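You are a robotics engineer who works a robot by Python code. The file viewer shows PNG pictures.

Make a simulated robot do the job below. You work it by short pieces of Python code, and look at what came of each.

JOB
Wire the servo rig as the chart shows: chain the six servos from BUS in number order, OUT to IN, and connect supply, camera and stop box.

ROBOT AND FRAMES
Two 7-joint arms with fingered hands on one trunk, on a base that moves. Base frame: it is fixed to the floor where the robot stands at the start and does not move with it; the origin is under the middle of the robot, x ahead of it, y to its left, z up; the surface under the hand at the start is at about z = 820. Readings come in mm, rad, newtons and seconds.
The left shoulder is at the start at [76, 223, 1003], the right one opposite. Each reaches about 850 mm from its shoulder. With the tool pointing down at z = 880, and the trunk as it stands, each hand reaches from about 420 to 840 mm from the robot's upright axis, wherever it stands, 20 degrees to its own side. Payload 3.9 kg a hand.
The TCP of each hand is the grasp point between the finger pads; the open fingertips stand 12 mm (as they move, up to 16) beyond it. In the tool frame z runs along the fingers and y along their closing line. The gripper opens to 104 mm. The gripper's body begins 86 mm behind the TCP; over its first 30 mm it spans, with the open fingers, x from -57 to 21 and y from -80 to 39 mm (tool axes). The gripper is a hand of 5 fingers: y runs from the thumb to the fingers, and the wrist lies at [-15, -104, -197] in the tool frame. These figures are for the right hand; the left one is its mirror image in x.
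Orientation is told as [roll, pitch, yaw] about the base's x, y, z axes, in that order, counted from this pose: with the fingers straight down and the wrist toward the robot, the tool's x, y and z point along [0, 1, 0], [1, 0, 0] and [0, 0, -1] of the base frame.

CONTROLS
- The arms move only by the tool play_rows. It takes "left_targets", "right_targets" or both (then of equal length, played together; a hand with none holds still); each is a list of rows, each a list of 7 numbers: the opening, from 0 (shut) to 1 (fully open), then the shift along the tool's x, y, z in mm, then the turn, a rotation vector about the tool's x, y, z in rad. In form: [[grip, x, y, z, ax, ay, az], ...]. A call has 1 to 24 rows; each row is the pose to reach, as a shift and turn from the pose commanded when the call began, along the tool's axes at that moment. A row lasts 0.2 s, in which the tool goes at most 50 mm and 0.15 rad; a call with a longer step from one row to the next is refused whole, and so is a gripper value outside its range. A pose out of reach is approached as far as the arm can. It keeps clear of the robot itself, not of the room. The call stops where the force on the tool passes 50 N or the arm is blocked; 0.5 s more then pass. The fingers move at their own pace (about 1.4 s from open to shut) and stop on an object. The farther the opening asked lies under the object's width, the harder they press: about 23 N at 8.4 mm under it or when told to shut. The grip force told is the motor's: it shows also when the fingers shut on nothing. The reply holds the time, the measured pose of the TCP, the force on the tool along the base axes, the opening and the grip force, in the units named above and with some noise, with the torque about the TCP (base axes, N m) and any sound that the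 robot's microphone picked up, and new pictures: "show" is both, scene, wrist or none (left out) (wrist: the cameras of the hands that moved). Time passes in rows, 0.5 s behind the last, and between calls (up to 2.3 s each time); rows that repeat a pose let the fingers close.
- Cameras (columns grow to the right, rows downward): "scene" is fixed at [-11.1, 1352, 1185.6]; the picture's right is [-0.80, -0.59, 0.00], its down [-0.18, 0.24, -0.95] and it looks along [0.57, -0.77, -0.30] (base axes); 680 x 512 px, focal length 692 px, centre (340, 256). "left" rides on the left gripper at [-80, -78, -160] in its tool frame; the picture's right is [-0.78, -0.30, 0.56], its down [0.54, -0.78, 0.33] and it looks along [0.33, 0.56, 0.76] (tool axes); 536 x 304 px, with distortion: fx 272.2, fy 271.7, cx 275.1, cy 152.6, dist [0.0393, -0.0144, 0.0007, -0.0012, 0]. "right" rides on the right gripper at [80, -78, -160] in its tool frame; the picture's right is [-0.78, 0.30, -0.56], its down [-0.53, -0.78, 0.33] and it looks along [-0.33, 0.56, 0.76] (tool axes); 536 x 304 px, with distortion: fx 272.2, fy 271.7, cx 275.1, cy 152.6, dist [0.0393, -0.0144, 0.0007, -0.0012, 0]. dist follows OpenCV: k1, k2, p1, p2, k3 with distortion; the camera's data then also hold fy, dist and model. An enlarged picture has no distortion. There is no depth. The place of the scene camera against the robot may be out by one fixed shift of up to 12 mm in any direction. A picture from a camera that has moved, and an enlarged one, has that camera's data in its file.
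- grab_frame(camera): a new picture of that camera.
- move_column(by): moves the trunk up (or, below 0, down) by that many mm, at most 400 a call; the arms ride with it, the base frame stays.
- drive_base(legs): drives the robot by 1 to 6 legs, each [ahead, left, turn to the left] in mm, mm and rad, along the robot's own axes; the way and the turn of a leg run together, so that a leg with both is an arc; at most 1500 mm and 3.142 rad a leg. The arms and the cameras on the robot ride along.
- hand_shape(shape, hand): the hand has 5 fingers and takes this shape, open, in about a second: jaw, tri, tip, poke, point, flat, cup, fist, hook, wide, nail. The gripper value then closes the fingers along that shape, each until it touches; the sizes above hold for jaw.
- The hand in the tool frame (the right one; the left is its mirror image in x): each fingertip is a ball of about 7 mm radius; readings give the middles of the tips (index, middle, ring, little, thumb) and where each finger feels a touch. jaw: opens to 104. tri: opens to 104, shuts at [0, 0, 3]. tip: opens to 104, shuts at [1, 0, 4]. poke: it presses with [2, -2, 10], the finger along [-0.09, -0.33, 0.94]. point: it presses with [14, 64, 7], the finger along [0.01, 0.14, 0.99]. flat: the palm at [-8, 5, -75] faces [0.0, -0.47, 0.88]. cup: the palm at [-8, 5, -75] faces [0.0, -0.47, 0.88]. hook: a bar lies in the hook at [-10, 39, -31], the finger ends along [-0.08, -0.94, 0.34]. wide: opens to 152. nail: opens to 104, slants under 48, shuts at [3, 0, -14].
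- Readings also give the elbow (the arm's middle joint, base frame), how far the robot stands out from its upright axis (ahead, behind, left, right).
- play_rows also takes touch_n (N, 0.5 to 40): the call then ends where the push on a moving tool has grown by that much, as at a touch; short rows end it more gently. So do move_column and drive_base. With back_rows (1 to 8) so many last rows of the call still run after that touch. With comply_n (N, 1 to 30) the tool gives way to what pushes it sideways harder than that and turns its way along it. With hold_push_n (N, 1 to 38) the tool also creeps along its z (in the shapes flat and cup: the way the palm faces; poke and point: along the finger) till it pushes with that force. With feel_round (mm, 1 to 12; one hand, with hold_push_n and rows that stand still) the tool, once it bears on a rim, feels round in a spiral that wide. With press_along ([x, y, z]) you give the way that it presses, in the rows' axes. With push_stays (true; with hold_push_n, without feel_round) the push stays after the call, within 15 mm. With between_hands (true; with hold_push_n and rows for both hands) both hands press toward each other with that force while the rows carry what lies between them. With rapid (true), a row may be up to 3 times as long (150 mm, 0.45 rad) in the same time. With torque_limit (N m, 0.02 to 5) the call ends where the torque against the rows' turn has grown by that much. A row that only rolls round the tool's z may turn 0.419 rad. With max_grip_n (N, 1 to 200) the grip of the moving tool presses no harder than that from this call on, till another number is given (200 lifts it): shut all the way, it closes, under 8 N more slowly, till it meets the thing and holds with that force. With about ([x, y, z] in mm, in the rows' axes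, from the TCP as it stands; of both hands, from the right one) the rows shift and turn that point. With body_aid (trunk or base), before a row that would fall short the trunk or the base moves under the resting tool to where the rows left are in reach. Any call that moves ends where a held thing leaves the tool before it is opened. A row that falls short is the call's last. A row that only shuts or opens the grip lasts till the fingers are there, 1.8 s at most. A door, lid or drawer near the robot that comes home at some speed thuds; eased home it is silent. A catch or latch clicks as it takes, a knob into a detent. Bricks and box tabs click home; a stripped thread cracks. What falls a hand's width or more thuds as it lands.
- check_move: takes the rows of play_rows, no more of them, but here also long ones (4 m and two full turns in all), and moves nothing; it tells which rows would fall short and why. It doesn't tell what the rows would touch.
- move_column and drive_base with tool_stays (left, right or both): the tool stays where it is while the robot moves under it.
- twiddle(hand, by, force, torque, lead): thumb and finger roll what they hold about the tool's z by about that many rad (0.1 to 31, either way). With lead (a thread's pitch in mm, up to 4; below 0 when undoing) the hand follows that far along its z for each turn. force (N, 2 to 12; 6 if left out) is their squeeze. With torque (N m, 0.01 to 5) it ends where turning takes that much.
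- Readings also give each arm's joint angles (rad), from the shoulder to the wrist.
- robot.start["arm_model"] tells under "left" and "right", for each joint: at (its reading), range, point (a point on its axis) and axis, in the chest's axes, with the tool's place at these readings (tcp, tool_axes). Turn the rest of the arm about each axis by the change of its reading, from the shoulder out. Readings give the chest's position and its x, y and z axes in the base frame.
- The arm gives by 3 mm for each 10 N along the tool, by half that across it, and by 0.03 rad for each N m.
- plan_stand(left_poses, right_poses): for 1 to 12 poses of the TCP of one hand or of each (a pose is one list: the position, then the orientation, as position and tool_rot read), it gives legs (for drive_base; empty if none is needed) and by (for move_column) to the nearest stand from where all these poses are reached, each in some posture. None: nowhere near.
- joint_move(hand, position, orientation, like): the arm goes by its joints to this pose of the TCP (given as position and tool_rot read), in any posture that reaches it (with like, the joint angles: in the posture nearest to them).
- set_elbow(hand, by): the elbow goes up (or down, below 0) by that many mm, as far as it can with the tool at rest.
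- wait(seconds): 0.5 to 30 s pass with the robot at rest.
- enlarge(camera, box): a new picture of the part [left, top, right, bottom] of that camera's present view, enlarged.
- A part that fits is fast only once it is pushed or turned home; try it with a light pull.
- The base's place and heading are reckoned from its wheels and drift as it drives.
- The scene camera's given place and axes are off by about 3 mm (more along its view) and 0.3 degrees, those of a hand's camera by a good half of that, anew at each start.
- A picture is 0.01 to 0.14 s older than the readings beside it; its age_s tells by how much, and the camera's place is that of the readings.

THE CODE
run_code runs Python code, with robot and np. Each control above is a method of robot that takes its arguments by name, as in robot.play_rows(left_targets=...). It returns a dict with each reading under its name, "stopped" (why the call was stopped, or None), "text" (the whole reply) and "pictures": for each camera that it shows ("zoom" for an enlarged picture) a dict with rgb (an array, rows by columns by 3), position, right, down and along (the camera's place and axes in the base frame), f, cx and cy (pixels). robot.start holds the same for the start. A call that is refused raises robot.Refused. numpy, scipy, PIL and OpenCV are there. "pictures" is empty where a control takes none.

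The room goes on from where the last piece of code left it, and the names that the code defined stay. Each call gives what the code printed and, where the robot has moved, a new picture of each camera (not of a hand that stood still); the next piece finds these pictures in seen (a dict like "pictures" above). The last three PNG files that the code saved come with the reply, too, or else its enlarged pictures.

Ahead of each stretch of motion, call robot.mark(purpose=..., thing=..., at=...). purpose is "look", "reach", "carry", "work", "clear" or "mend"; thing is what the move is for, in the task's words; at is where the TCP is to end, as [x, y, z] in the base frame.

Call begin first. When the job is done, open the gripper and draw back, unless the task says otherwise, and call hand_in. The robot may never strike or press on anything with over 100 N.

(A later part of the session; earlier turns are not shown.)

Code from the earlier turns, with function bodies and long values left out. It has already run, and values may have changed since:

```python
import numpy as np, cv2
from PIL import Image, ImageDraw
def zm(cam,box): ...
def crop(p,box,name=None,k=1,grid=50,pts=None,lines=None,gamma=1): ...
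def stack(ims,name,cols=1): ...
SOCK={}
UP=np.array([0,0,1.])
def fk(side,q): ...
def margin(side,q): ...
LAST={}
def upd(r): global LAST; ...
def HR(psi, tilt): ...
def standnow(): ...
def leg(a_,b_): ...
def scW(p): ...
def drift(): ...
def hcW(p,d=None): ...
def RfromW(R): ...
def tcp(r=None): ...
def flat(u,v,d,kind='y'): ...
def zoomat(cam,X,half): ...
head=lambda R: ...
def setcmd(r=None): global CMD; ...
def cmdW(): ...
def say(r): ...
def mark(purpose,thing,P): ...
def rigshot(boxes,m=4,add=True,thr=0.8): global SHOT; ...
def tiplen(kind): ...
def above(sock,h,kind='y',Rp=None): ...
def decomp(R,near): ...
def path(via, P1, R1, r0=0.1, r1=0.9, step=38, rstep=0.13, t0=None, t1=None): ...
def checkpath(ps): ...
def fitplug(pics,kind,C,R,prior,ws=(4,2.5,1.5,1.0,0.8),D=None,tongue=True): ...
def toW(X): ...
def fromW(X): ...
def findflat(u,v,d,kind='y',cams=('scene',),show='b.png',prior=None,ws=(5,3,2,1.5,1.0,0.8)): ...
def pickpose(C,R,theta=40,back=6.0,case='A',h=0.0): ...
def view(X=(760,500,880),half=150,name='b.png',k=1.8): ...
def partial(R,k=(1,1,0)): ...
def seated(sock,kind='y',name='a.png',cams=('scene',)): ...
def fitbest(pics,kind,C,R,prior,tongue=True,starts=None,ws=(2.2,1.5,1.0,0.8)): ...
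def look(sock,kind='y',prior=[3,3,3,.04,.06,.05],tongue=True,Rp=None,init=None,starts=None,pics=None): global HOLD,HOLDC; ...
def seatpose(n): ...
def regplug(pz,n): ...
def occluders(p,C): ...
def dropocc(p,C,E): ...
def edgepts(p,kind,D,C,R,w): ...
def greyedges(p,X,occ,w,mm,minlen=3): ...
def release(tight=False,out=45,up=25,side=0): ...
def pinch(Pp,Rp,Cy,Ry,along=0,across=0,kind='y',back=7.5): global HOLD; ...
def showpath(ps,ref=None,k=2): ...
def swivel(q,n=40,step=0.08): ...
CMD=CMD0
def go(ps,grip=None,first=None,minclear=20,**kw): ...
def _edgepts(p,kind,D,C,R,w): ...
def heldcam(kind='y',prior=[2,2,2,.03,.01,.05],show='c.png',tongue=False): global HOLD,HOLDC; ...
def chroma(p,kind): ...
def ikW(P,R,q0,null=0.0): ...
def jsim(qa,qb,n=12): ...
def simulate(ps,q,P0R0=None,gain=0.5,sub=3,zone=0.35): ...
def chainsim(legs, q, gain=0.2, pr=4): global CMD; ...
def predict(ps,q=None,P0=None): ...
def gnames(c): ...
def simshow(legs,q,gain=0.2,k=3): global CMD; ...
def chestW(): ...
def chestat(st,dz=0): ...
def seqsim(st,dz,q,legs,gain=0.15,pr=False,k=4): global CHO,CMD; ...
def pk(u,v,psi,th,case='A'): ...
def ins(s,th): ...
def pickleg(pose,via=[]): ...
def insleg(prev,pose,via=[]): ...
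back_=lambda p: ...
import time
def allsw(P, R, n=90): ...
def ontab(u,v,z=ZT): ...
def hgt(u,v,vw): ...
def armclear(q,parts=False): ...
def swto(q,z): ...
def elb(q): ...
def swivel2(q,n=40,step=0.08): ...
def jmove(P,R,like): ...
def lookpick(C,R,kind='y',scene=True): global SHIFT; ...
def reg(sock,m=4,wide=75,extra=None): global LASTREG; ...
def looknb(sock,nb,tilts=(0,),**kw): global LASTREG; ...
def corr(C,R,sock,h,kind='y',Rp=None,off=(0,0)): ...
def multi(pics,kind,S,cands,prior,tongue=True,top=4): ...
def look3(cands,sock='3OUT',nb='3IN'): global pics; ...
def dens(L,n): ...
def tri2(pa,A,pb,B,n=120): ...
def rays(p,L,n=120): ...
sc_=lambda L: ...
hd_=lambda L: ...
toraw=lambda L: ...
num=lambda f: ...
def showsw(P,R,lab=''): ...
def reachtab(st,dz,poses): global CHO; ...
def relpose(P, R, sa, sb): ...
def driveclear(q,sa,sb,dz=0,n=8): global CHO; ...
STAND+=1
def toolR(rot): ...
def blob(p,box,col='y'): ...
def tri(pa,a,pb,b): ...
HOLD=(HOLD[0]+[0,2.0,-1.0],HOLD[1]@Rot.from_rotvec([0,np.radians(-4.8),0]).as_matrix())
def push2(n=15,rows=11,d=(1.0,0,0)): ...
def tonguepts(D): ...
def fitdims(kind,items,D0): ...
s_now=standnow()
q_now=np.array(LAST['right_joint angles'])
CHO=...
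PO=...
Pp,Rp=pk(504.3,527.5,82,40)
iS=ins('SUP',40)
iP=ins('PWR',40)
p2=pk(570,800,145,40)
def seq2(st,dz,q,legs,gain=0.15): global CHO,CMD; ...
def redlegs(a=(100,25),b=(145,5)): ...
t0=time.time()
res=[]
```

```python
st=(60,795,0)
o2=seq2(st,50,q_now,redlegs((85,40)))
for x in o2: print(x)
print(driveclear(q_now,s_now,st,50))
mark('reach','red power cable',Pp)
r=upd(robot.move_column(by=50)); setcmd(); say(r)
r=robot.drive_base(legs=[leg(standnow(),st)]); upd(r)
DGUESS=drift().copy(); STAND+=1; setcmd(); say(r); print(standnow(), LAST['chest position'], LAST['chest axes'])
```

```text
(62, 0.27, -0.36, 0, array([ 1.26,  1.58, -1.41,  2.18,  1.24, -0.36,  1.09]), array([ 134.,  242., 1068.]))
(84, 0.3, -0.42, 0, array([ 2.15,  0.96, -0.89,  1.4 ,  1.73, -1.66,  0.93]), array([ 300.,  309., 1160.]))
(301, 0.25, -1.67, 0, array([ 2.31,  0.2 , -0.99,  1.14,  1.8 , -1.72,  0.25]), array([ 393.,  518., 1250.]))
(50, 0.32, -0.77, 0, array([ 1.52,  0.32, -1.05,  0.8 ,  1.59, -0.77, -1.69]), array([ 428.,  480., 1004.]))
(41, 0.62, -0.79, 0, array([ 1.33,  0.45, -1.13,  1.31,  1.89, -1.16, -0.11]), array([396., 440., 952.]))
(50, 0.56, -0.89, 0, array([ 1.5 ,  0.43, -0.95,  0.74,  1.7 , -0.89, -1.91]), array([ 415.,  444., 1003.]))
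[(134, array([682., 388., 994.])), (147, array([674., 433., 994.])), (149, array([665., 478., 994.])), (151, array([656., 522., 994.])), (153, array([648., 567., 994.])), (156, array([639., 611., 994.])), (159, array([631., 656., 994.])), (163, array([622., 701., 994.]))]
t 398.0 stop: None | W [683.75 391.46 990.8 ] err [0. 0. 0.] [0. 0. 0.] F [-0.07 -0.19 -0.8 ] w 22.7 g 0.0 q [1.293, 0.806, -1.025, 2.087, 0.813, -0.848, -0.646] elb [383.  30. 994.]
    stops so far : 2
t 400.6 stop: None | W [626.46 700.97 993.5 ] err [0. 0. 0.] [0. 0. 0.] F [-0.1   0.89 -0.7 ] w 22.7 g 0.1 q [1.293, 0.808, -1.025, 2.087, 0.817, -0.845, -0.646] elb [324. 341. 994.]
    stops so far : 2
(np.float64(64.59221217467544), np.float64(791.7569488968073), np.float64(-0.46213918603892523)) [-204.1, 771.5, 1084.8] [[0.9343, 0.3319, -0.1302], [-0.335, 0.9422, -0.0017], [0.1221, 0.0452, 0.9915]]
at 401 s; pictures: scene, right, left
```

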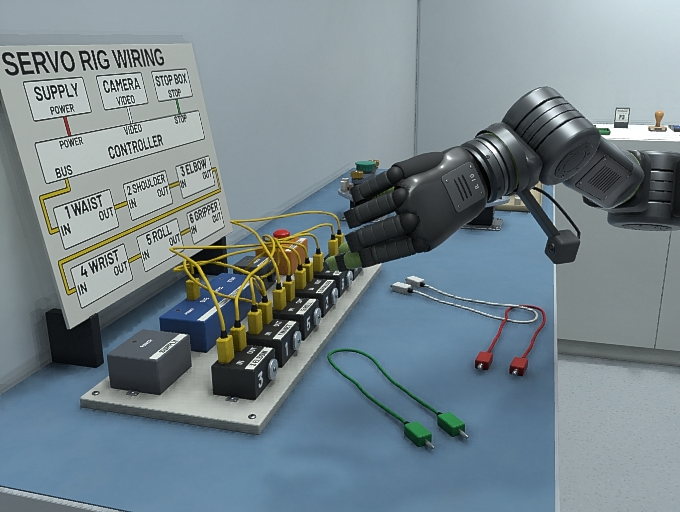

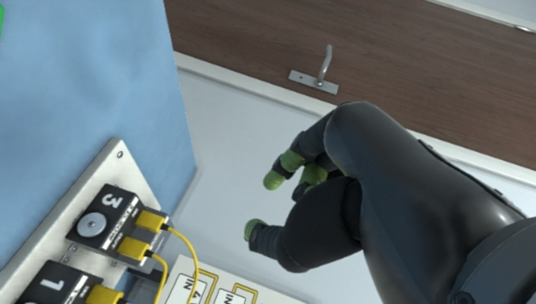

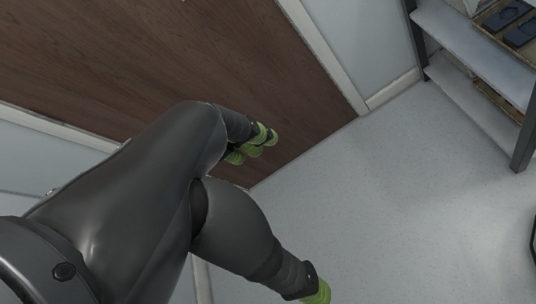

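```python
c_now,Cm_now=chestW(); s_now=standnow(); q_now=np.array(LAST['right_joint angles'])
M=rigshot([[20,170,200,272],[0,200,180,304]],m=14,add=False,thr=0.75); print([(m_[0],m_[4][:2].round(1)) for m_ in M])
Cy,Ry=findflat(504.3,527.5,82,'r',cams=('scene',),show=None)
Pp,Rp=pickpose(Cy,Ry,40,6.5,'A')
o2=seq2(s_now,0,q_now,redlegs((85,40)))
for x in o2: print(x)
ps=path([(560,650,975),Pp+[8,35,85]],Pp+UP*18,Rp,r0=0.25,r1=0.85,t0=0,t1=0.7)
for (p_,r_),(a_,e_) in list(zip(ps,predict(ps)[0]))[::2]: print(p_.round(),np.round(decomp(r_,80)[:2]),a_.round(2),e_.round(),round(armclear(a_)))
print(checkpath(ps))
```

```text
10 matches; mean offset [0.1  4.23 0.  ]
[('t3IN', array([-0.4,  4.1])), ('t3OUT', array([-0.4,  4.3])), ('sSUP', array([0.8, 4.4])), ('tSUP', array([0.4, 4.1])), ('l3', array([-0.3,  4.3])), ('t3IN', array([-0.3,  4.1])), ('t3OUT', array([-0.3,  4.3])), ('sSUP', array([1. , 4.4])), ('tSUP', array([0.6, 4.1])), ('l3', array([-0.2,  4.3]))]
plug [504.33 527.61 827.75] 82.1 [67, 0] (0.03, 1.0)
(62, 0.32, -0.39, 0, array([ 0.91,  1.51, -1.12,  2.12,  1.24, -0.39,  1.08]), array([ 132.,  242., 1060.]))
(84, 0.29, -0.44, 0, array([ 1.97,  0.89, -0.74,  1.37,  1.62, -1.72,  0.91]), array([ 306.,  321., 1153.]))
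(295, 0.2, -1.72, 0, array([ 2.19,  0.16, -0.92,  1.09,  1.71, -1.76,  0.21]), array([ 386.,  529., 1243.]))
(50, 0.28, -0.81, 0, array([ 1.45,  0.22, -0.95,  0.61,  1.58, -0.81, -1.84]), array([ 419.,  509., 1013.]))
(41, 0.57, -0.82, 0, array([ 1.22,  0.38, -1.03,  1.2 ,  1.82, -1.23, -0.16]), array([383., 459., 946.]))
(50, 0.49, -0.93, 0, array([ 1.46,  0.33, -0.86,  0.53,  1.68, -0.93, -2.05]), array([ 412.,  474., 1017.]))
[610. 691. 991.] [179. -58.] [ 1.33  0.84 -1.02  2.11  0.96 -0.9  -0.65] [ 320.  332. 1006.] 154
[585. 674. 985.] [179. -43.] [ 1.4   0.88 -1.    2.06  1.27 -1.04 -0.67] [ 317.  325. 1026.] 172
[568. 659. 979.] [178. -29.] [ 1.45  0.87 -0.99  1.95  1.52 -1.19 -0.68] [ 321.  327. 1036.] 180
[557. 646. 973.] [171. -17.] [ 1.49  0.86 -1.    1.88  1.61 -1.29 -0.53] [ 326.  330. 1042.] 184
[547. 632. 967.] [161.  -5.] [ 1.49  0.87 -1.01  1.82  1.67 -1.35 -0.36] [ 323.  327. 1044.] 186
[539. 618. 961.] [151.   5.] [ 1.47  0.91 -1.01  1.79  1.73 -1.36 -0.2 ] [ 312.  318. 1041.] 188
[532. 605. 955.] [141.  15.] [ 1.42  0.98 -0.99  1.79  1.78 -1.31 -0.04] [ 293.  304. 1036.] 192
[525. 591. 947.] [129.  23.] [ 1.35  1.07 -0.98  1.82  1.83 -1.22  0.12] [ 265.  287. 1032.] 196
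[519. 576. 938.] [117.  32.] [ 1.26  1.2  -0.96  1.88  1.86 -1.07  0.27] [ 228.  268. 1033.] 183
[513. 562. 927.] [105.  39.] [ 1.16  1.34 -0.97  1.98  1.86 -0.85  0.44] [ 185.  253. 1042.] 159
[509. 547. 912.] [91. 40.] [ 1.1   1.46 -1.02  2.12  1.61 -0.65  0.79] [ 149.  244. 1059.] 141
[503. 524. 869.] [82. 40.] [ 1.01  1.54 -1.11  2.16  1.33 -0.48  1.07] [ 128.  241. 1069.] 99
every row is in reach
at 401 s; pictures: scene, 1261_zoom.png, 1262_zoom.png, 1264_zoom.png
```

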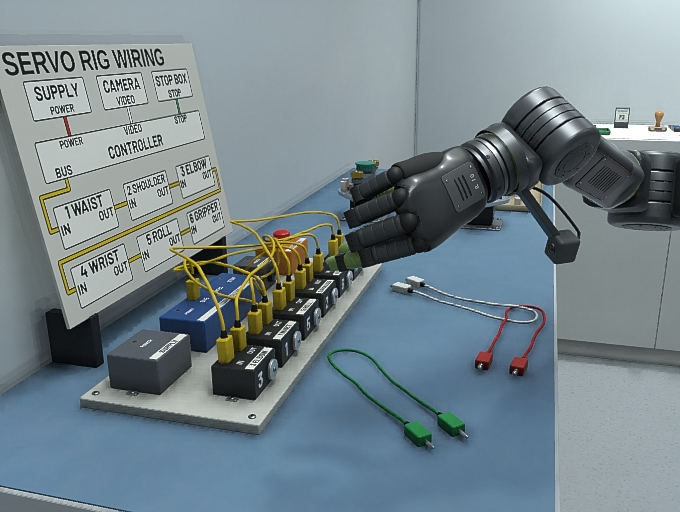

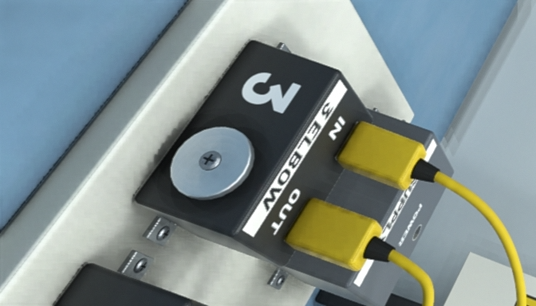

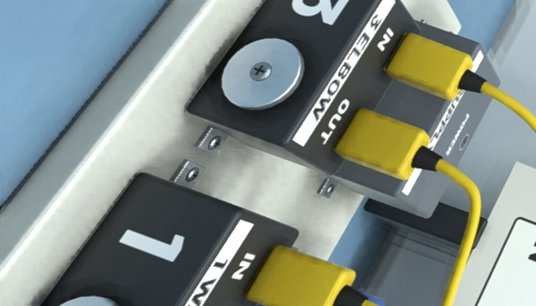

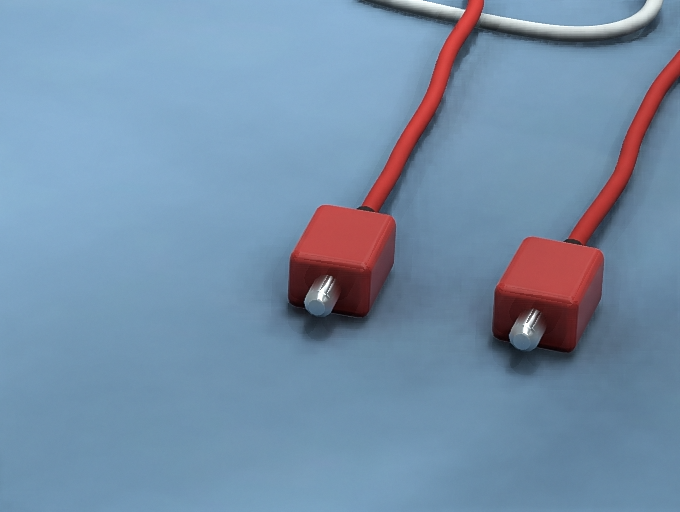

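```python
DGUESS=DGUESS+[0,-3,0]; setcmd()
M=rigshot([[20,170,200,272]],m=14,add=False,thr=0.75)
ps=path([(560,650,975),Pp+[8,35,85]],Pp+UP*18,Rp,r0=0.25,r1=0.85,t0=0,t1=0.7)
mark('reach','red power cable',Pp)
r=go(ps,grip=0.23,first=len(ps)//2)
Cy,Ry=lookpick(Cy,Ry,kind='r',scene=True)
```

```text
5 matches; mean offset [0.02 1.23 0.  ]
rows 24 arm clearance 81 joint margin 0.33 lowest elbow 1006 end q [ 0.97  1.53 -1.13  2.15  1.3  -0.44  1.06] [ 129.  239. 1066.]
t 405.9 stop: None | W [502.21 516.44 852.8 ] err [-0.22 -1.18  0.91] [-0.19 -0.09 -0.1 ] F [-0.38  0.14 -0.2 ] w 22.7 g 0.0 q [0.918, 1.529, -1.073, 2.147, 1.29, -0.438, 1.068] elb [ 130.  242. 1066.]
    right joints allow a turn about the tool's z of : [2.269, 0.0]
    stops so far : 2
scene sees plug at [504.33 527.48 827.75] 82.1 [67, 0] (0.04, 1.0)
hand camera sees plug at [502.84 532.09 827.75] 80.8 [72, 0] (0.06, 0.99)
pinch point in plug axes by hand camera [-14.62   0.4   22.55] heading error 1.2
at 406 s; pictures: scene, right, a.png
```

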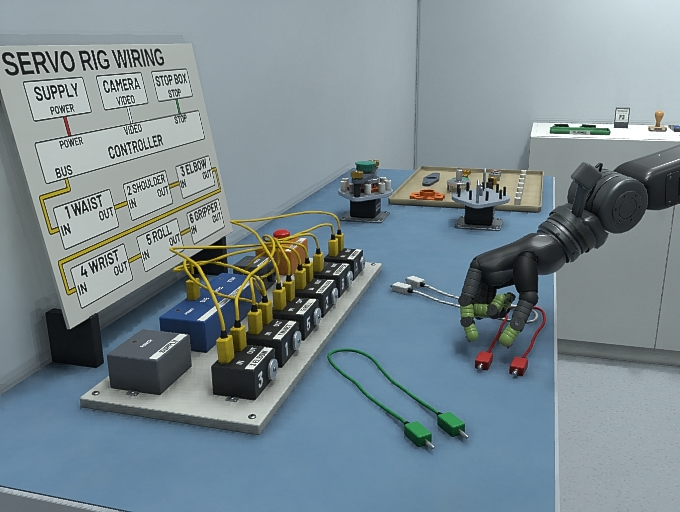

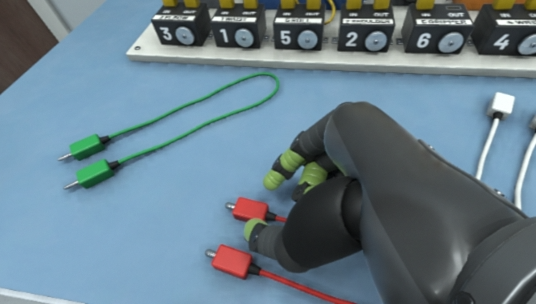

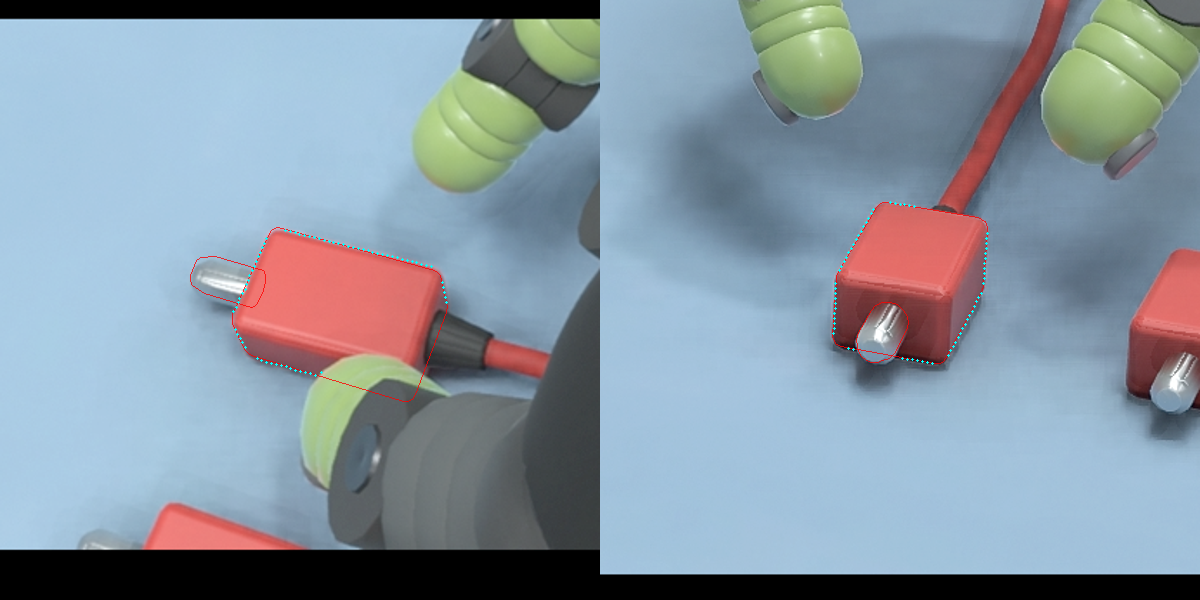

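```python
o=pinch(Pp,Rp,Cy,Ry,along=8.2,across=-1.6,kind='r',back=6.5)
view((495,480,840),90,'a.png',k=1.3)
```

```text
t 408.8 stop: stopped in row 11 (right hand): the force on the tool changed by as much as was asked; the commanded pose now lies on the row's line, as far along as the tool got | W [505.19 525.68 832.5 ] err [0.09 1.4  2.63] [ 0.41  0.12 -0.15] F [-0.44 -0.9  -0.2 ] w 26.0 g 0.0 q [0.883, 1.484, -1.091, 2.128, 1.189, -0.415, 1.134] elb [ 135.  239. 1051.]
    right_touch : [None, None, None, None, [-6.1, -21.2, 11.2]]
    right joints allow a turn about the tool's z of : [2.269, 0.0]
    stops so far : 2
    stopped in row 11 (right hand) : the force on the tool changed by as much as was asked; the commanded pose now lies on the row's line, as far along as the tool got
touch height error -1.4
t 411.4 stop: None | W [505.39 525.93 832.4 ] err [ 0.2   0.25 -0.1 ] [0. 0. 0.] F [-0.31  0.33  0.5 ] w 11.0 g 10.1 q [0.883, 1.482, -1.089, 2.128, 1.187, -0.415, 1.136] elb [ 135.  239. 1051.]
    right_mean force : [-0.07, 0.0, 0.34]
    right_touch : [[0.2, 6.6, 4.6], None, None, None, [0.7, -9.1, 2.9]]
    right joints allow a turn about the tool's z of : [2.269, 0.0]
    stops so far : 2
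[1.3, 10.5, 3.4] [0.4, -14.3, 2.4]
held (hand cam) [ 2.93 -2.57 10.13] [174.33 -40.15   8.25] [58, 0] (0.17, 0.69)
at 411 s; pictures: scene, right, c.png, a.png
```

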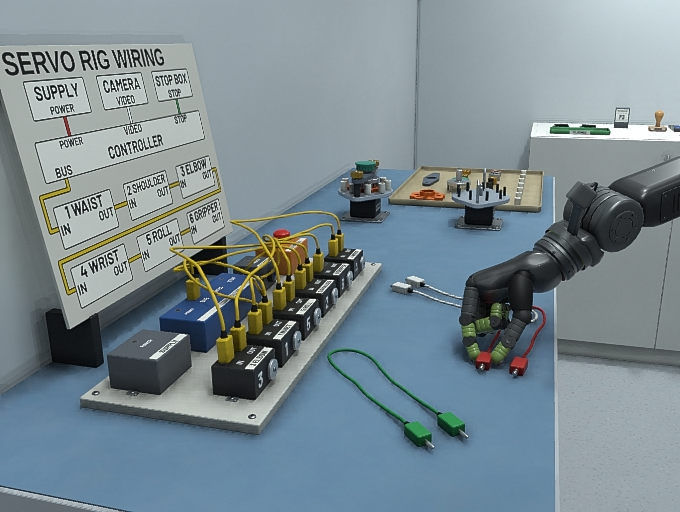

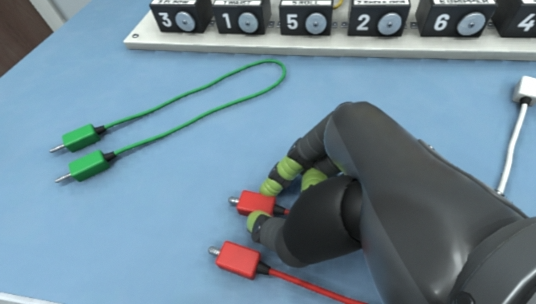

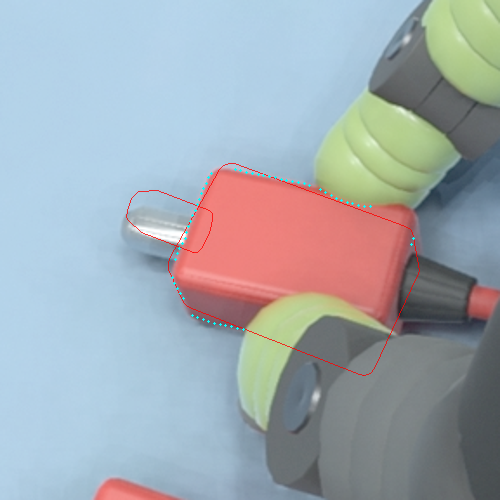

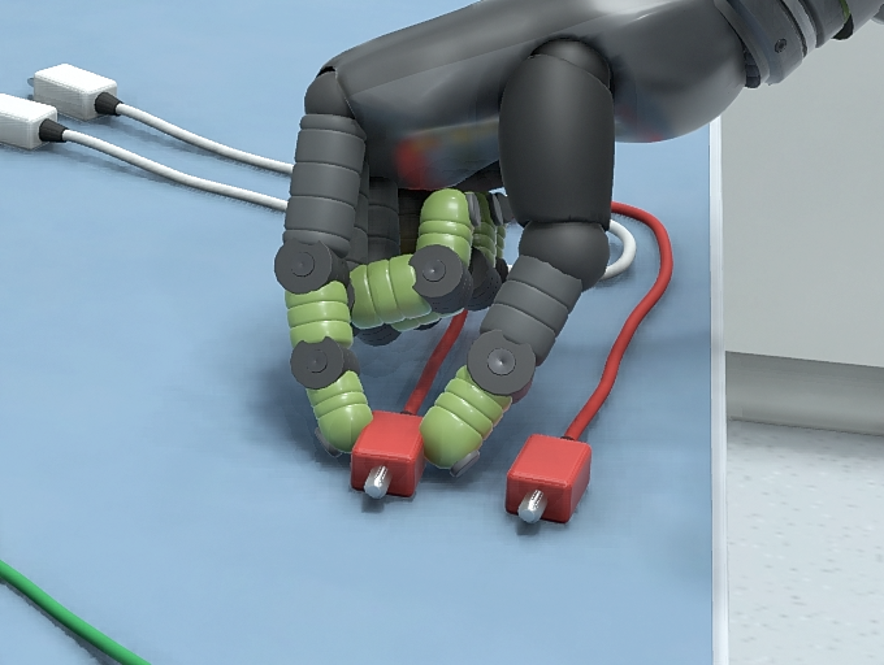

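```python
Pc,Rc=cmdW(); P_,Rt=tcp()
pics=[zoomat('right',P_,32),zoomat('scene',P_,35)]
C0,R0_=flat(504.5,527.5,82,'r'); C1,R1,inf=fitplug(pics[1:],'r',C0,R0_,[3,3,.3,.02,.02,.1],ws=(3,2,1.2,.8)); print(C1,head(R1),inf['n'],inf['med'])
HOLD=(HOLD[0],Rt.T@R1); heldcam('r',prior=[2,2,2,.01,.01,.01],tongue=True)
ps=path([Pc+[3,-3,60]],np.array([530,490,1070.]),Rc,step=26)
mark('carry','red power cable',SOCK['SUP']+[-6,0,20])
r=go(ps)
view((520,420,900),150,'a.png',k=1.5)
```

```text
[503.54 527.95 827.74] 82.90912676204545 [53, 0] (0.06, 0.87)
held (hand cam) [ 3.21 -2.33  9.34] [-178.42  -40.87   -2.44] [60, 10] (0.08, 0.93)
rows 10 arm clearance 80 joint margin 0.35 lowest elbow 1057 end q [ 1.35  1.4  -0.73  1.95  1.73 -1.14  0.93] [ 169.  244. 1069.]
t 413.9 stop: None | W [ 529.65  491.41 1068.8 ] err [-0.35  1.41 -1.2 ] [-0.19 -0.09  0.17] F [ 0.35  0.94 -1.2 ] w 10.9 g 9.9 q [1.306, 1.395, -0.682, 1.951, 1.721, -1.143, 0.932] elb [ 171.  244. 1066.]
    right_touch : [[1.8, 7.1, 4.0], None, None, None, [0.6, -8.6, 2.6]]
    right joints allow a turn about the tool's z of : [2.793, -2.269]
    stops so far : 2
at 414 s; pictures: scene, right, c.png, a.png
```

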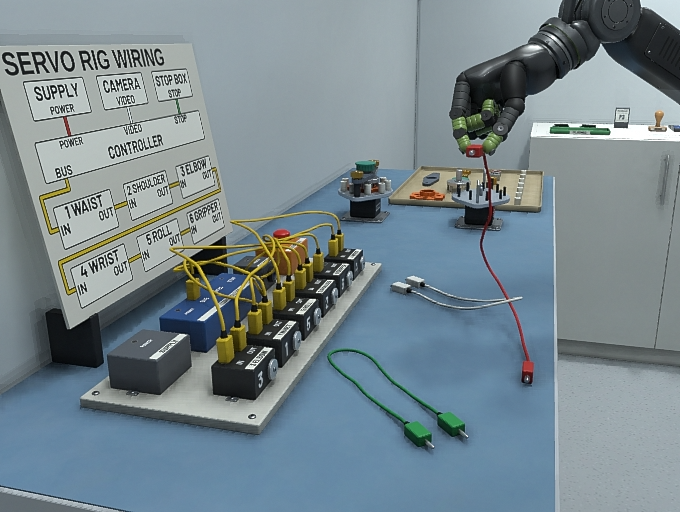

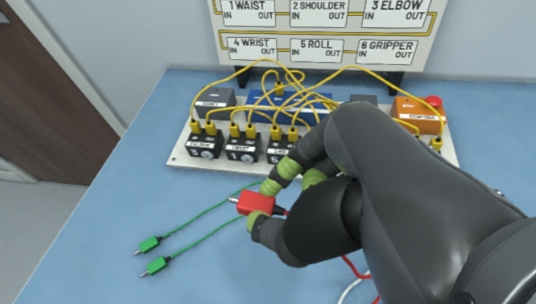

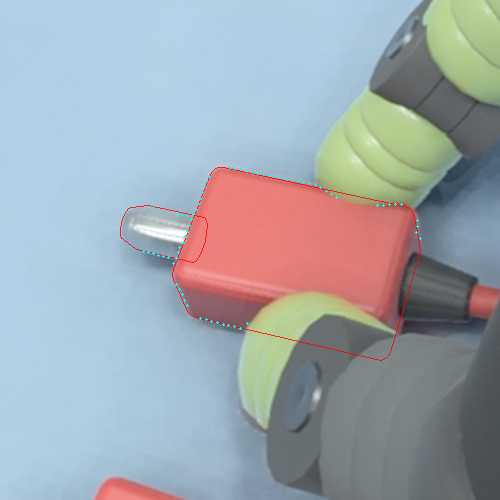

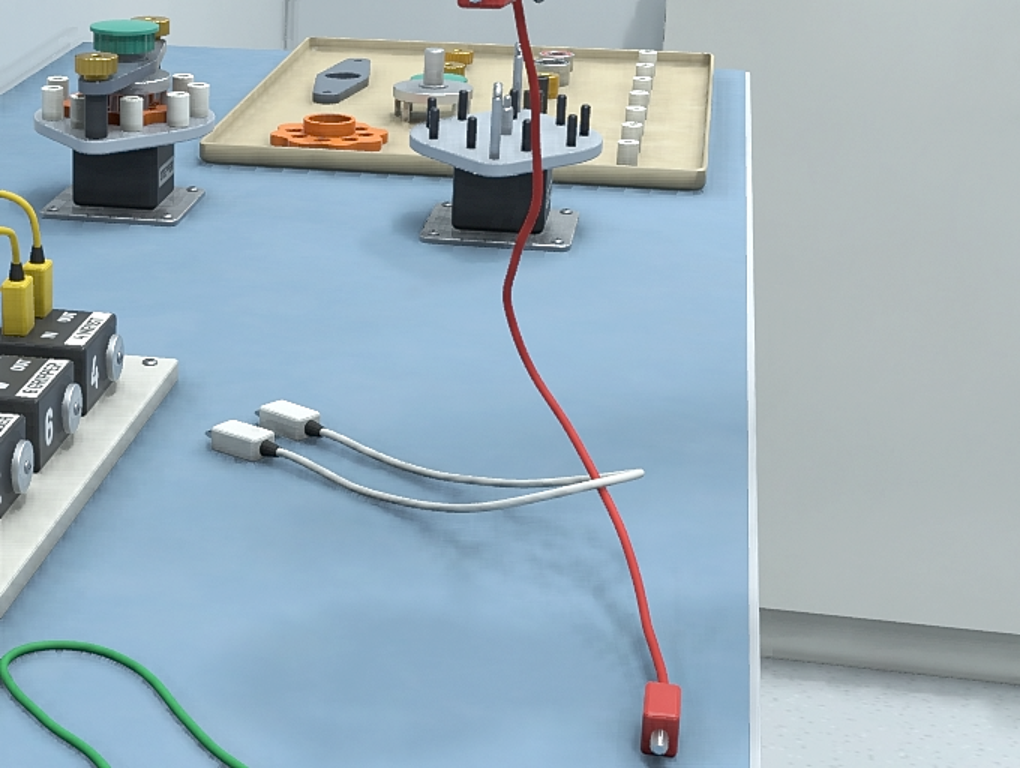

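```python
TOPV=hcW(zm('right',[180,40,460,199])); SCV=scW(zm('scene',[150,190,380,363]))
crop(TOPV,[0,0,536,304],'b.png',k=2.4,grid=50)
ps=path([(545,480,1160)],np.array([560,480,1285.]),HR(88,36),r0=0,r1=1,step=22)
r=go(ps)
view((520,430,900),150,'a.png',k=1.5)
```

```text
rows 11 arm clearance 258 joint margin 0.19 lowest elbow 1065 end q [ 2.04  0.84 -0.73  1.2   1.58 -1.82  0.73] [ 311.  328. 1170.]
t 416.7 stop: None | W [ 562.86  480.02 1285.3 ] err [2.86 0.02 0.3 ] [-0.24  0.29  0.04] F [ 0.65 -0.56 -0.8 ] w 10.9 g 10.3 q [2.054, 0.836, -0.737, 1.192, 1.581, -1.824, 0.735] elb [ 314.  332. 1172.]
    right_touch : [[0.9, 6.9, 4.6], None, None, None, [1.1, -10.0, 2.9]]
    right joints allow a turn about the tool's z of : [1.222, -1.396]
    stops so far : 2
at 417 s; pictures: scene, right, b.png, a.png
```

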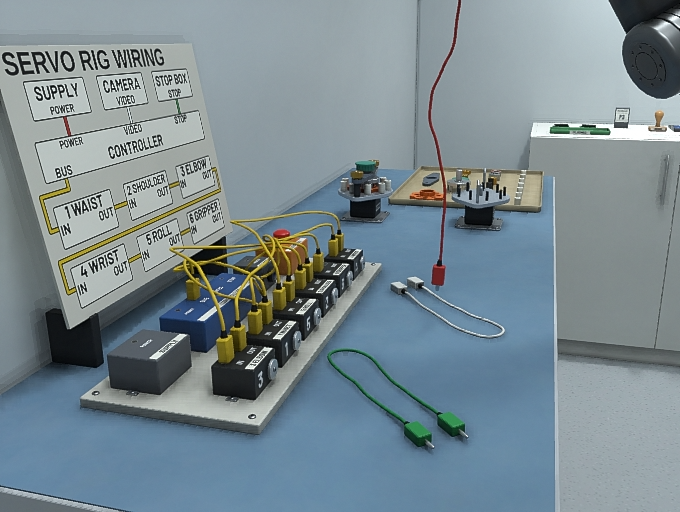

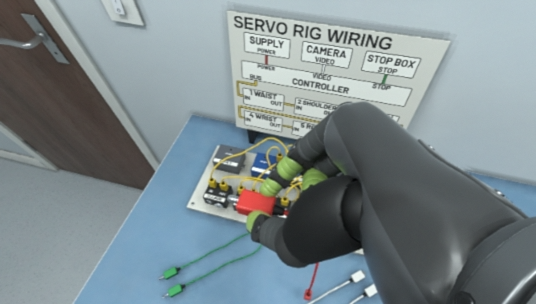

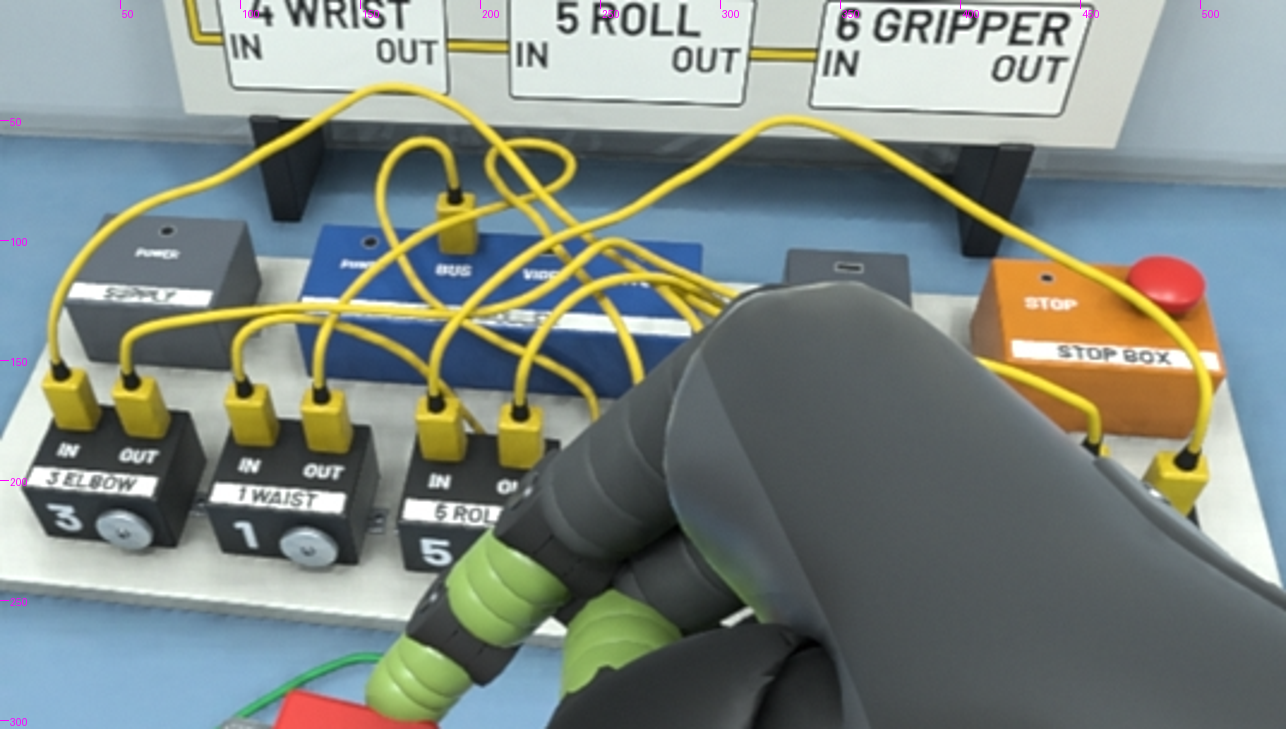

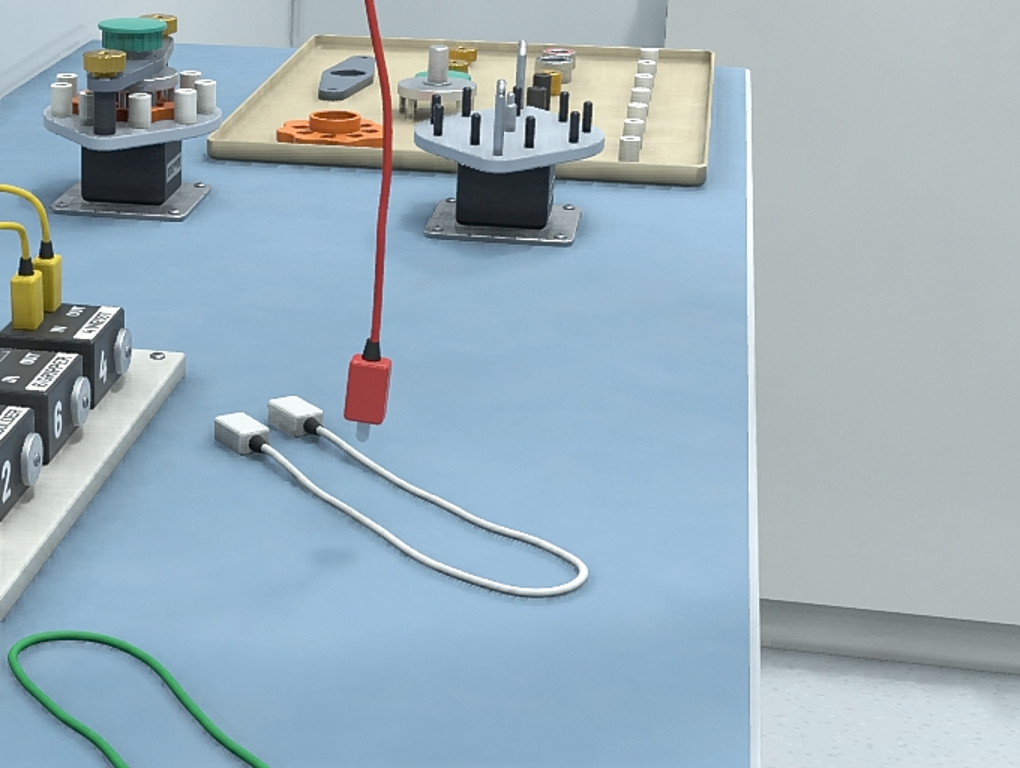

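```python
pa=scW(zm('scene',[400,240,480,300])); pb=hcW(zm('right',[280,272,336,304]))
X,e=tri(pa,blob(pa,[0,0,680,512],'r'),pb,blob(pb,[0,0,536,304],'r')); print(X,e,X-tcp()[0])
c_now,Cm_now=chestW(); s_now=standnow(); q_now=np.array(LAST['right_joint angles'])
heldcam('r',prior=[2,2,2,.02,.05,.03],tongue=True)
P1,R1=above('SUP',14,'r'); print(P1,decomp(R1,80))
for b_ in ((150,15),(150,0),(140,15)):
    LG=[([(535,650,1280)],np.array([520,825,1268.]),HR(*b_),dict(r0=0,r1=1)),
        ([(520,825,1235),(545,815,1222),(600,795,1190)],np.array([700,745,1090.]),HR(165,-25),dict(r0=0.3,r1=1,t0=0.3,t1=1)),
        ([(790,705,1000),(845,682,940)],P1,R1,dict(r0=0,r1=0.7))]
    print(b_)
    for x in seq2(s_now,0,q_now,LG): print('   ',x)
```

```text
[563.33 421.5  885.38] 5.412632915986686 [   0.48  -58.52 -399.92]
held (hand cam) [ 3.75 -3.84  9.34] [-179.14  -36.82   -0.95] [55, 15] (0.08, 0.94)
[856.91 681.32 917.83] (np.float64(180.29364791143922), np.float64(-53.18235755354408), array([-0.01,  0.  ,  0.01]))
(150, 15)
    (305, 0.18, -1.76, 0, array([ 2.14,  0.09, -0.87,  0.93,  1.78, -1.76,  0.15]), array([ 394.,  547., 1229.]))
    (240, 0.27, -1.35, 0, array([ 1.81,  0.3 , -1.06,  1.16,  1.41, -1.35, -0.62]), array([ 417.,  481., 1122.]))
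    (66, 0.65, -0.78, 0, array([ 1.46,  0.24, -0.94,  0.69,  1.56, -0.78, -1.81]), array([ 417.,  499., 1012.]))
(150, 0)
    (307, 0.15, -1.74, 0, array([ 2.2 ,  0.11, -0.93,  1.06,  1.68, -1.74,  0.1 ]), array([ 385.,  544., 1244.]))
    (242, 0.29, -1.34, 0, array([ 1.82,  0.31, -1.07,  1.16,  1.42, -1.34, -0.62]), array([ 416.,  480., 1124.]))
    (66, 0.65, -0.78, 0, array([ 1.46,  0.25, -0.95,  0.69,  1.57, -0.78, -1.81]), array([ 417.,  499., 1013.]))
(140, 15)
    (306, 0.19, -1.72, 0, array([ 2.14,  0.13, -0.89,  1.04,  1.72, -1.72,  0.34]), array([ 393.,  534., 1229.]))
    (240, 0.31, -1.35, 0, array([ 1.81,  0.3 , -1.06,  1.16,  1.41, -1.35, -0.62]), array([ 417.,  481., 1122.]))
    (66, 0.64, -0.78, 0, array([ 1.46,  0.24, -0.94,  0.69,  1.56, -0.78, -1.81]), array([ 417.,  499., 1012.]))
at 419 s; pictures: c.png
```

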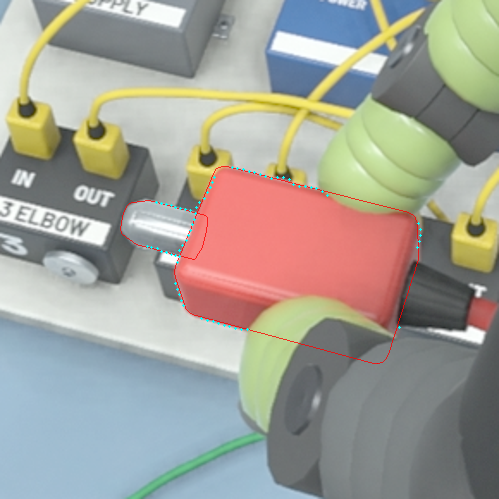

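```python
ps=path([(535,660,1282)],np.array([512,825,1270.]),HR(150,15),r0=0,r1=1,step=28)
r=go(ps)
```

```text
rows 13 arm clearance 306 joint margin 0.16 lowest elbow 1173 end q [ 2.12  0.09 -0.8   0.98  1.75 -1.8   0.19] [ 396.  547. 1224.]
t 423.2 stop: None | W [ 510.73  826.11 1271.4 ] err [-1.27  1.11  1.4 ] [ 0.3  -0.16 -0.19] F [ 0.26 -0.74 -1.  ] w 10.9 g 10.4 q [2.157, 0.143, -0.923, 0.997, 1.859, -1.723, 0.18] elb [ 392.  531. 1235.]
    right_touch : [[2.3, 7.3, 4.5], None, None, None, [1.6, -8.6, 2.4]]
    right joints allow a turn about the tool's z of : [1.571, -0.873]
    stops so far : 2
at 423 s; pictures: scene, right
```

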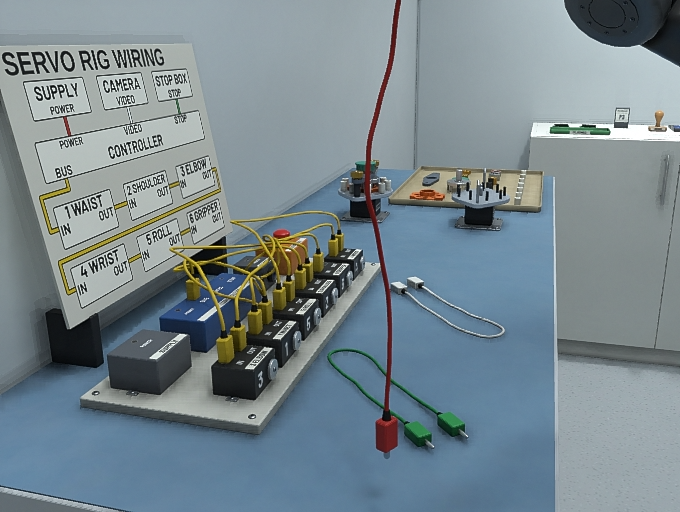

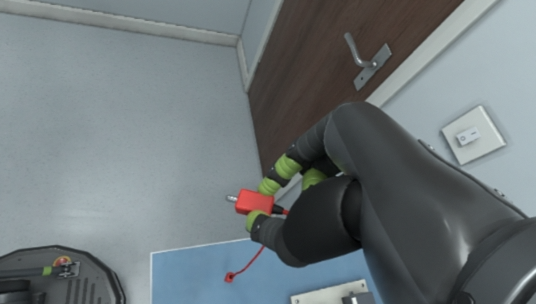

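```python
pa=scW(zm('scene',[330,395,450,485])); pb=hcW(zm('right',[190,255,276,304]))
X,e=tri(pa,blob(pa,[0,0,680,512],'r'),pb,blob(pb,[0,0,536,304],'r')); print(X,e,X-tcp()[0])
stack([Image.fromarray(pa['rgb']),Image.fromarray(pb['rgb'])],'a.png',cols=2)
```

```text
[557.72 796.71 880.62] 2.445203865158055 [  46.99  -29.39 -390.78]
at 423 s; pictures: a.png
```

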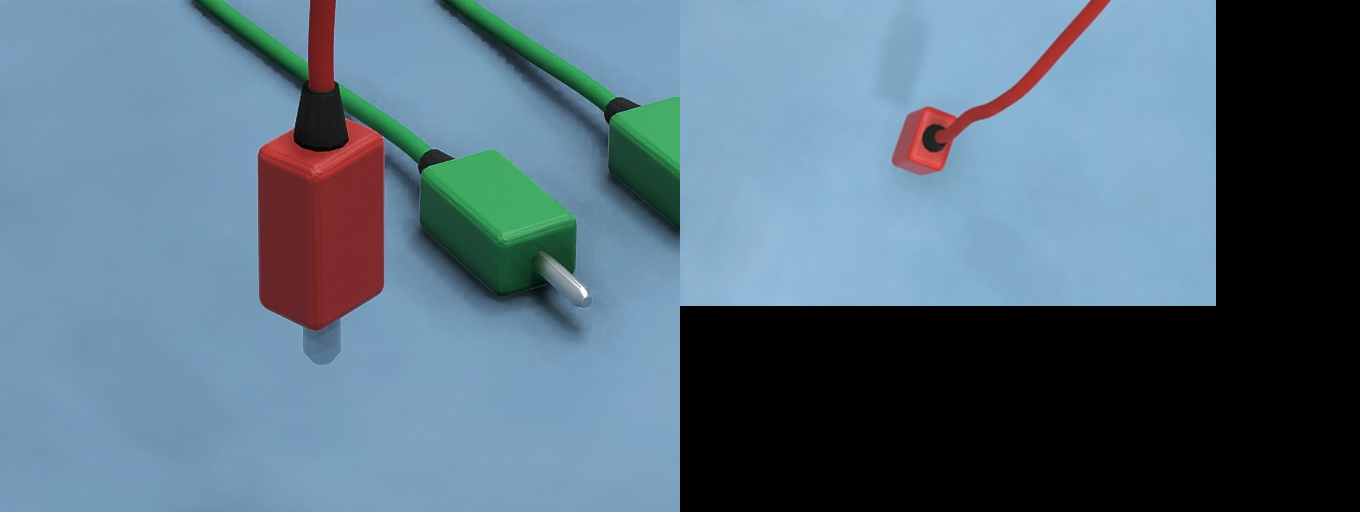

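```python
ps=path([(512,832,1240),(530,825,1226),(575,810,1198),(650,785,1125)],np.array([735,745,1040.]),HR(170,-35),r0=0.3,r1=1,t0=0.3,t1=1,step=24)
r=go(ps)
view((720,740,900),170,'a.png',k=1.5)
```

```text
rows 15 arm clearance 213 joint margin 0.32 lowest elbow 1093 end q [ 1.71  0.37 -1.14  1.23  1.36 -1.13 -0.77] [ 414.  462. 1093.]
t 426.9 stop: None | W [ 734.48  743.53 1039.9 ] err [-0.52 -1.47 -0.1 ] [-0.   -0.01  0.26] F [-0.31  0.33 -0.4 ] w 10.9 g 10.2 q [1.717, 0.367, -1.147, 1.234, 1.368, -1.122, -0.78] elb [ 413.  462. 1093.]
    right_touch : [[1.9, 7.3, 4.5], None, None, None, [3.3, -9.3, 2.1]]
    right joints allow a turn about the tool's z of : [3.142, -0.873]
    stops so far : 2
at 427 s; pictures: scene, right, a.png
```

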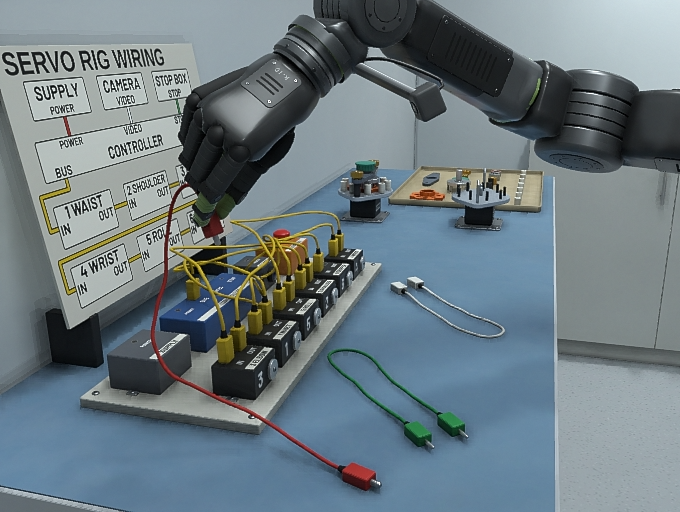

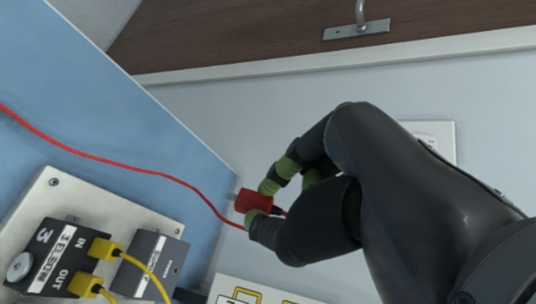

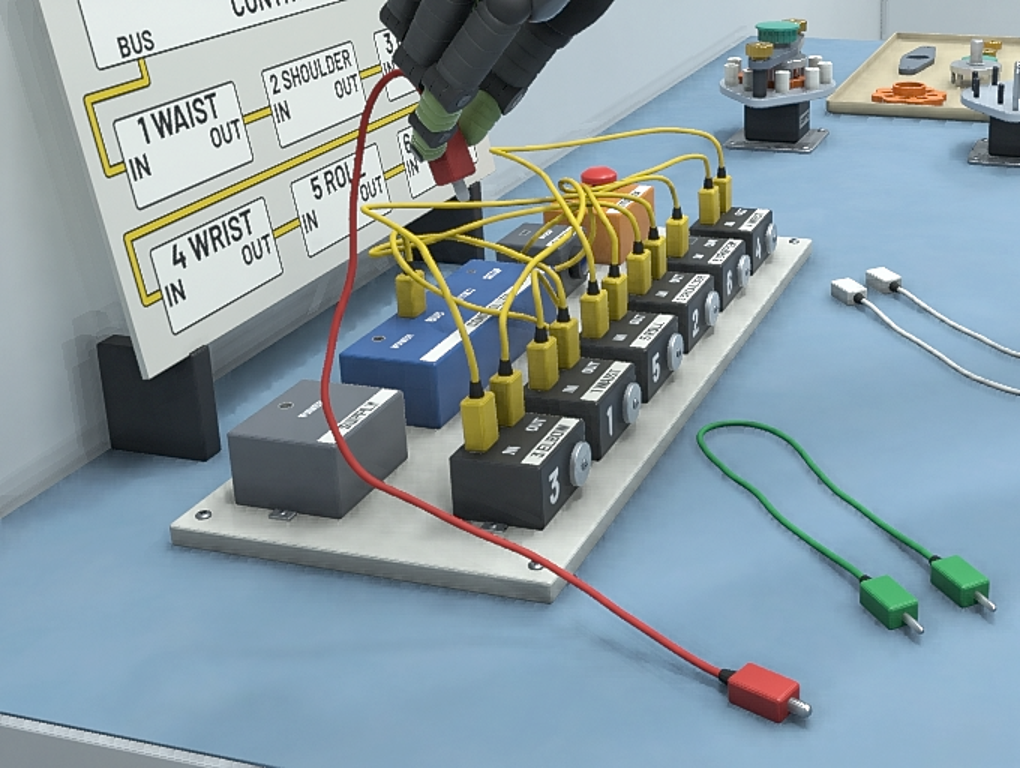

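```python
heldcam('r',prior=[2,2,2,.02,.06,.03],tongue=True)
P1,R1=above('SUP',14,'r'); print(P1,decomp(R1,80))
ps=path([(800,725,985),(842,700,940)],P1,R1,r0=0,r1=0.7,step=22)
r=go(ps)
def sockrect(n,a_=7,b_=3.25):
    if n in('SUP','PWR','STP','SBX'):
        t=np.arange(25)*np.pi/12; r_=3.2 if n in('SUP','PWR') else 2.3; return SOCK[n]+np.c_[np.cos(t),np.sin(t),0*t]*r_
    if n in('VID','CAM'): a_,b_=5.1,2.3
    return SOCK[n]+np.array([[b_,a_,0],[b_,-a_,0],[-b_,-a_,0],[-b_,a_,0],[b_,a_,0]])
C,R,pics,inf=look('SUP','r',prior=[3,3,3,.02,.05,.05])
```

```text
held (hand cam) [ 3.98 -1.65  9.47] [-179.93  -35.24    0.19] [55, 16] (0.07, 0.99)
[856.71 679.27 917.9 ] (np.float64(180.17293436963803), np.float64(-54.762488623592766), array([ 0.,  0., -0.]))
rows 9 arm clearance 66 joint margin 0.68 lowest elbow 1013 end q [ 1.46  0.28 -1.    0.74  1.59 -0.74 -1.79] [ 414.  488. 1013.]
t 429.2 stop: None | W [857.11 678.07 917.6 ] err [ 0.4  -1.19 -0.3 ] [-0.25  0.1  -0.17] F [ 0.32 -0.01 -0.6 ] w 11.9 g 10.6 q [1.449, 0.281, -0.986, 0.754, 1.559, -0.742, -1.773] elb [ 417.  487. 1013.]
    right_touch : [[1.0, 5.6, 3.6], None, None, None, [1.3, -9.4, 2.3]]
    right joints allow a turn about the tool's z of : [0.524, -0.524]
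    stops so far : 2
registration kept from before 19.9 [-1.14 -1.25  1.41]
  score 120 tip [-3.36 -5.41 14.85] turn [ 0.14  0.13 -0.39] [50, 47, 12, 13] (0.1, 0.98)
  score 116 tip [-3.44 -5.35 14.81] turn [-0.15 -0.45  0.34] [53, 48, 12, 13] (0.12, 0.92)
  score 110 tip [-3.33 -5.56 14.86] turn [ 1.01  0.27 -0.05] [50, 47, 12, 12] (0.07, 0.91)
held [ 5.26 -5.76  5.73] [179.42 -35.47   0.32]
at 429 s; pictures: scene, right, c.png, a.png
```

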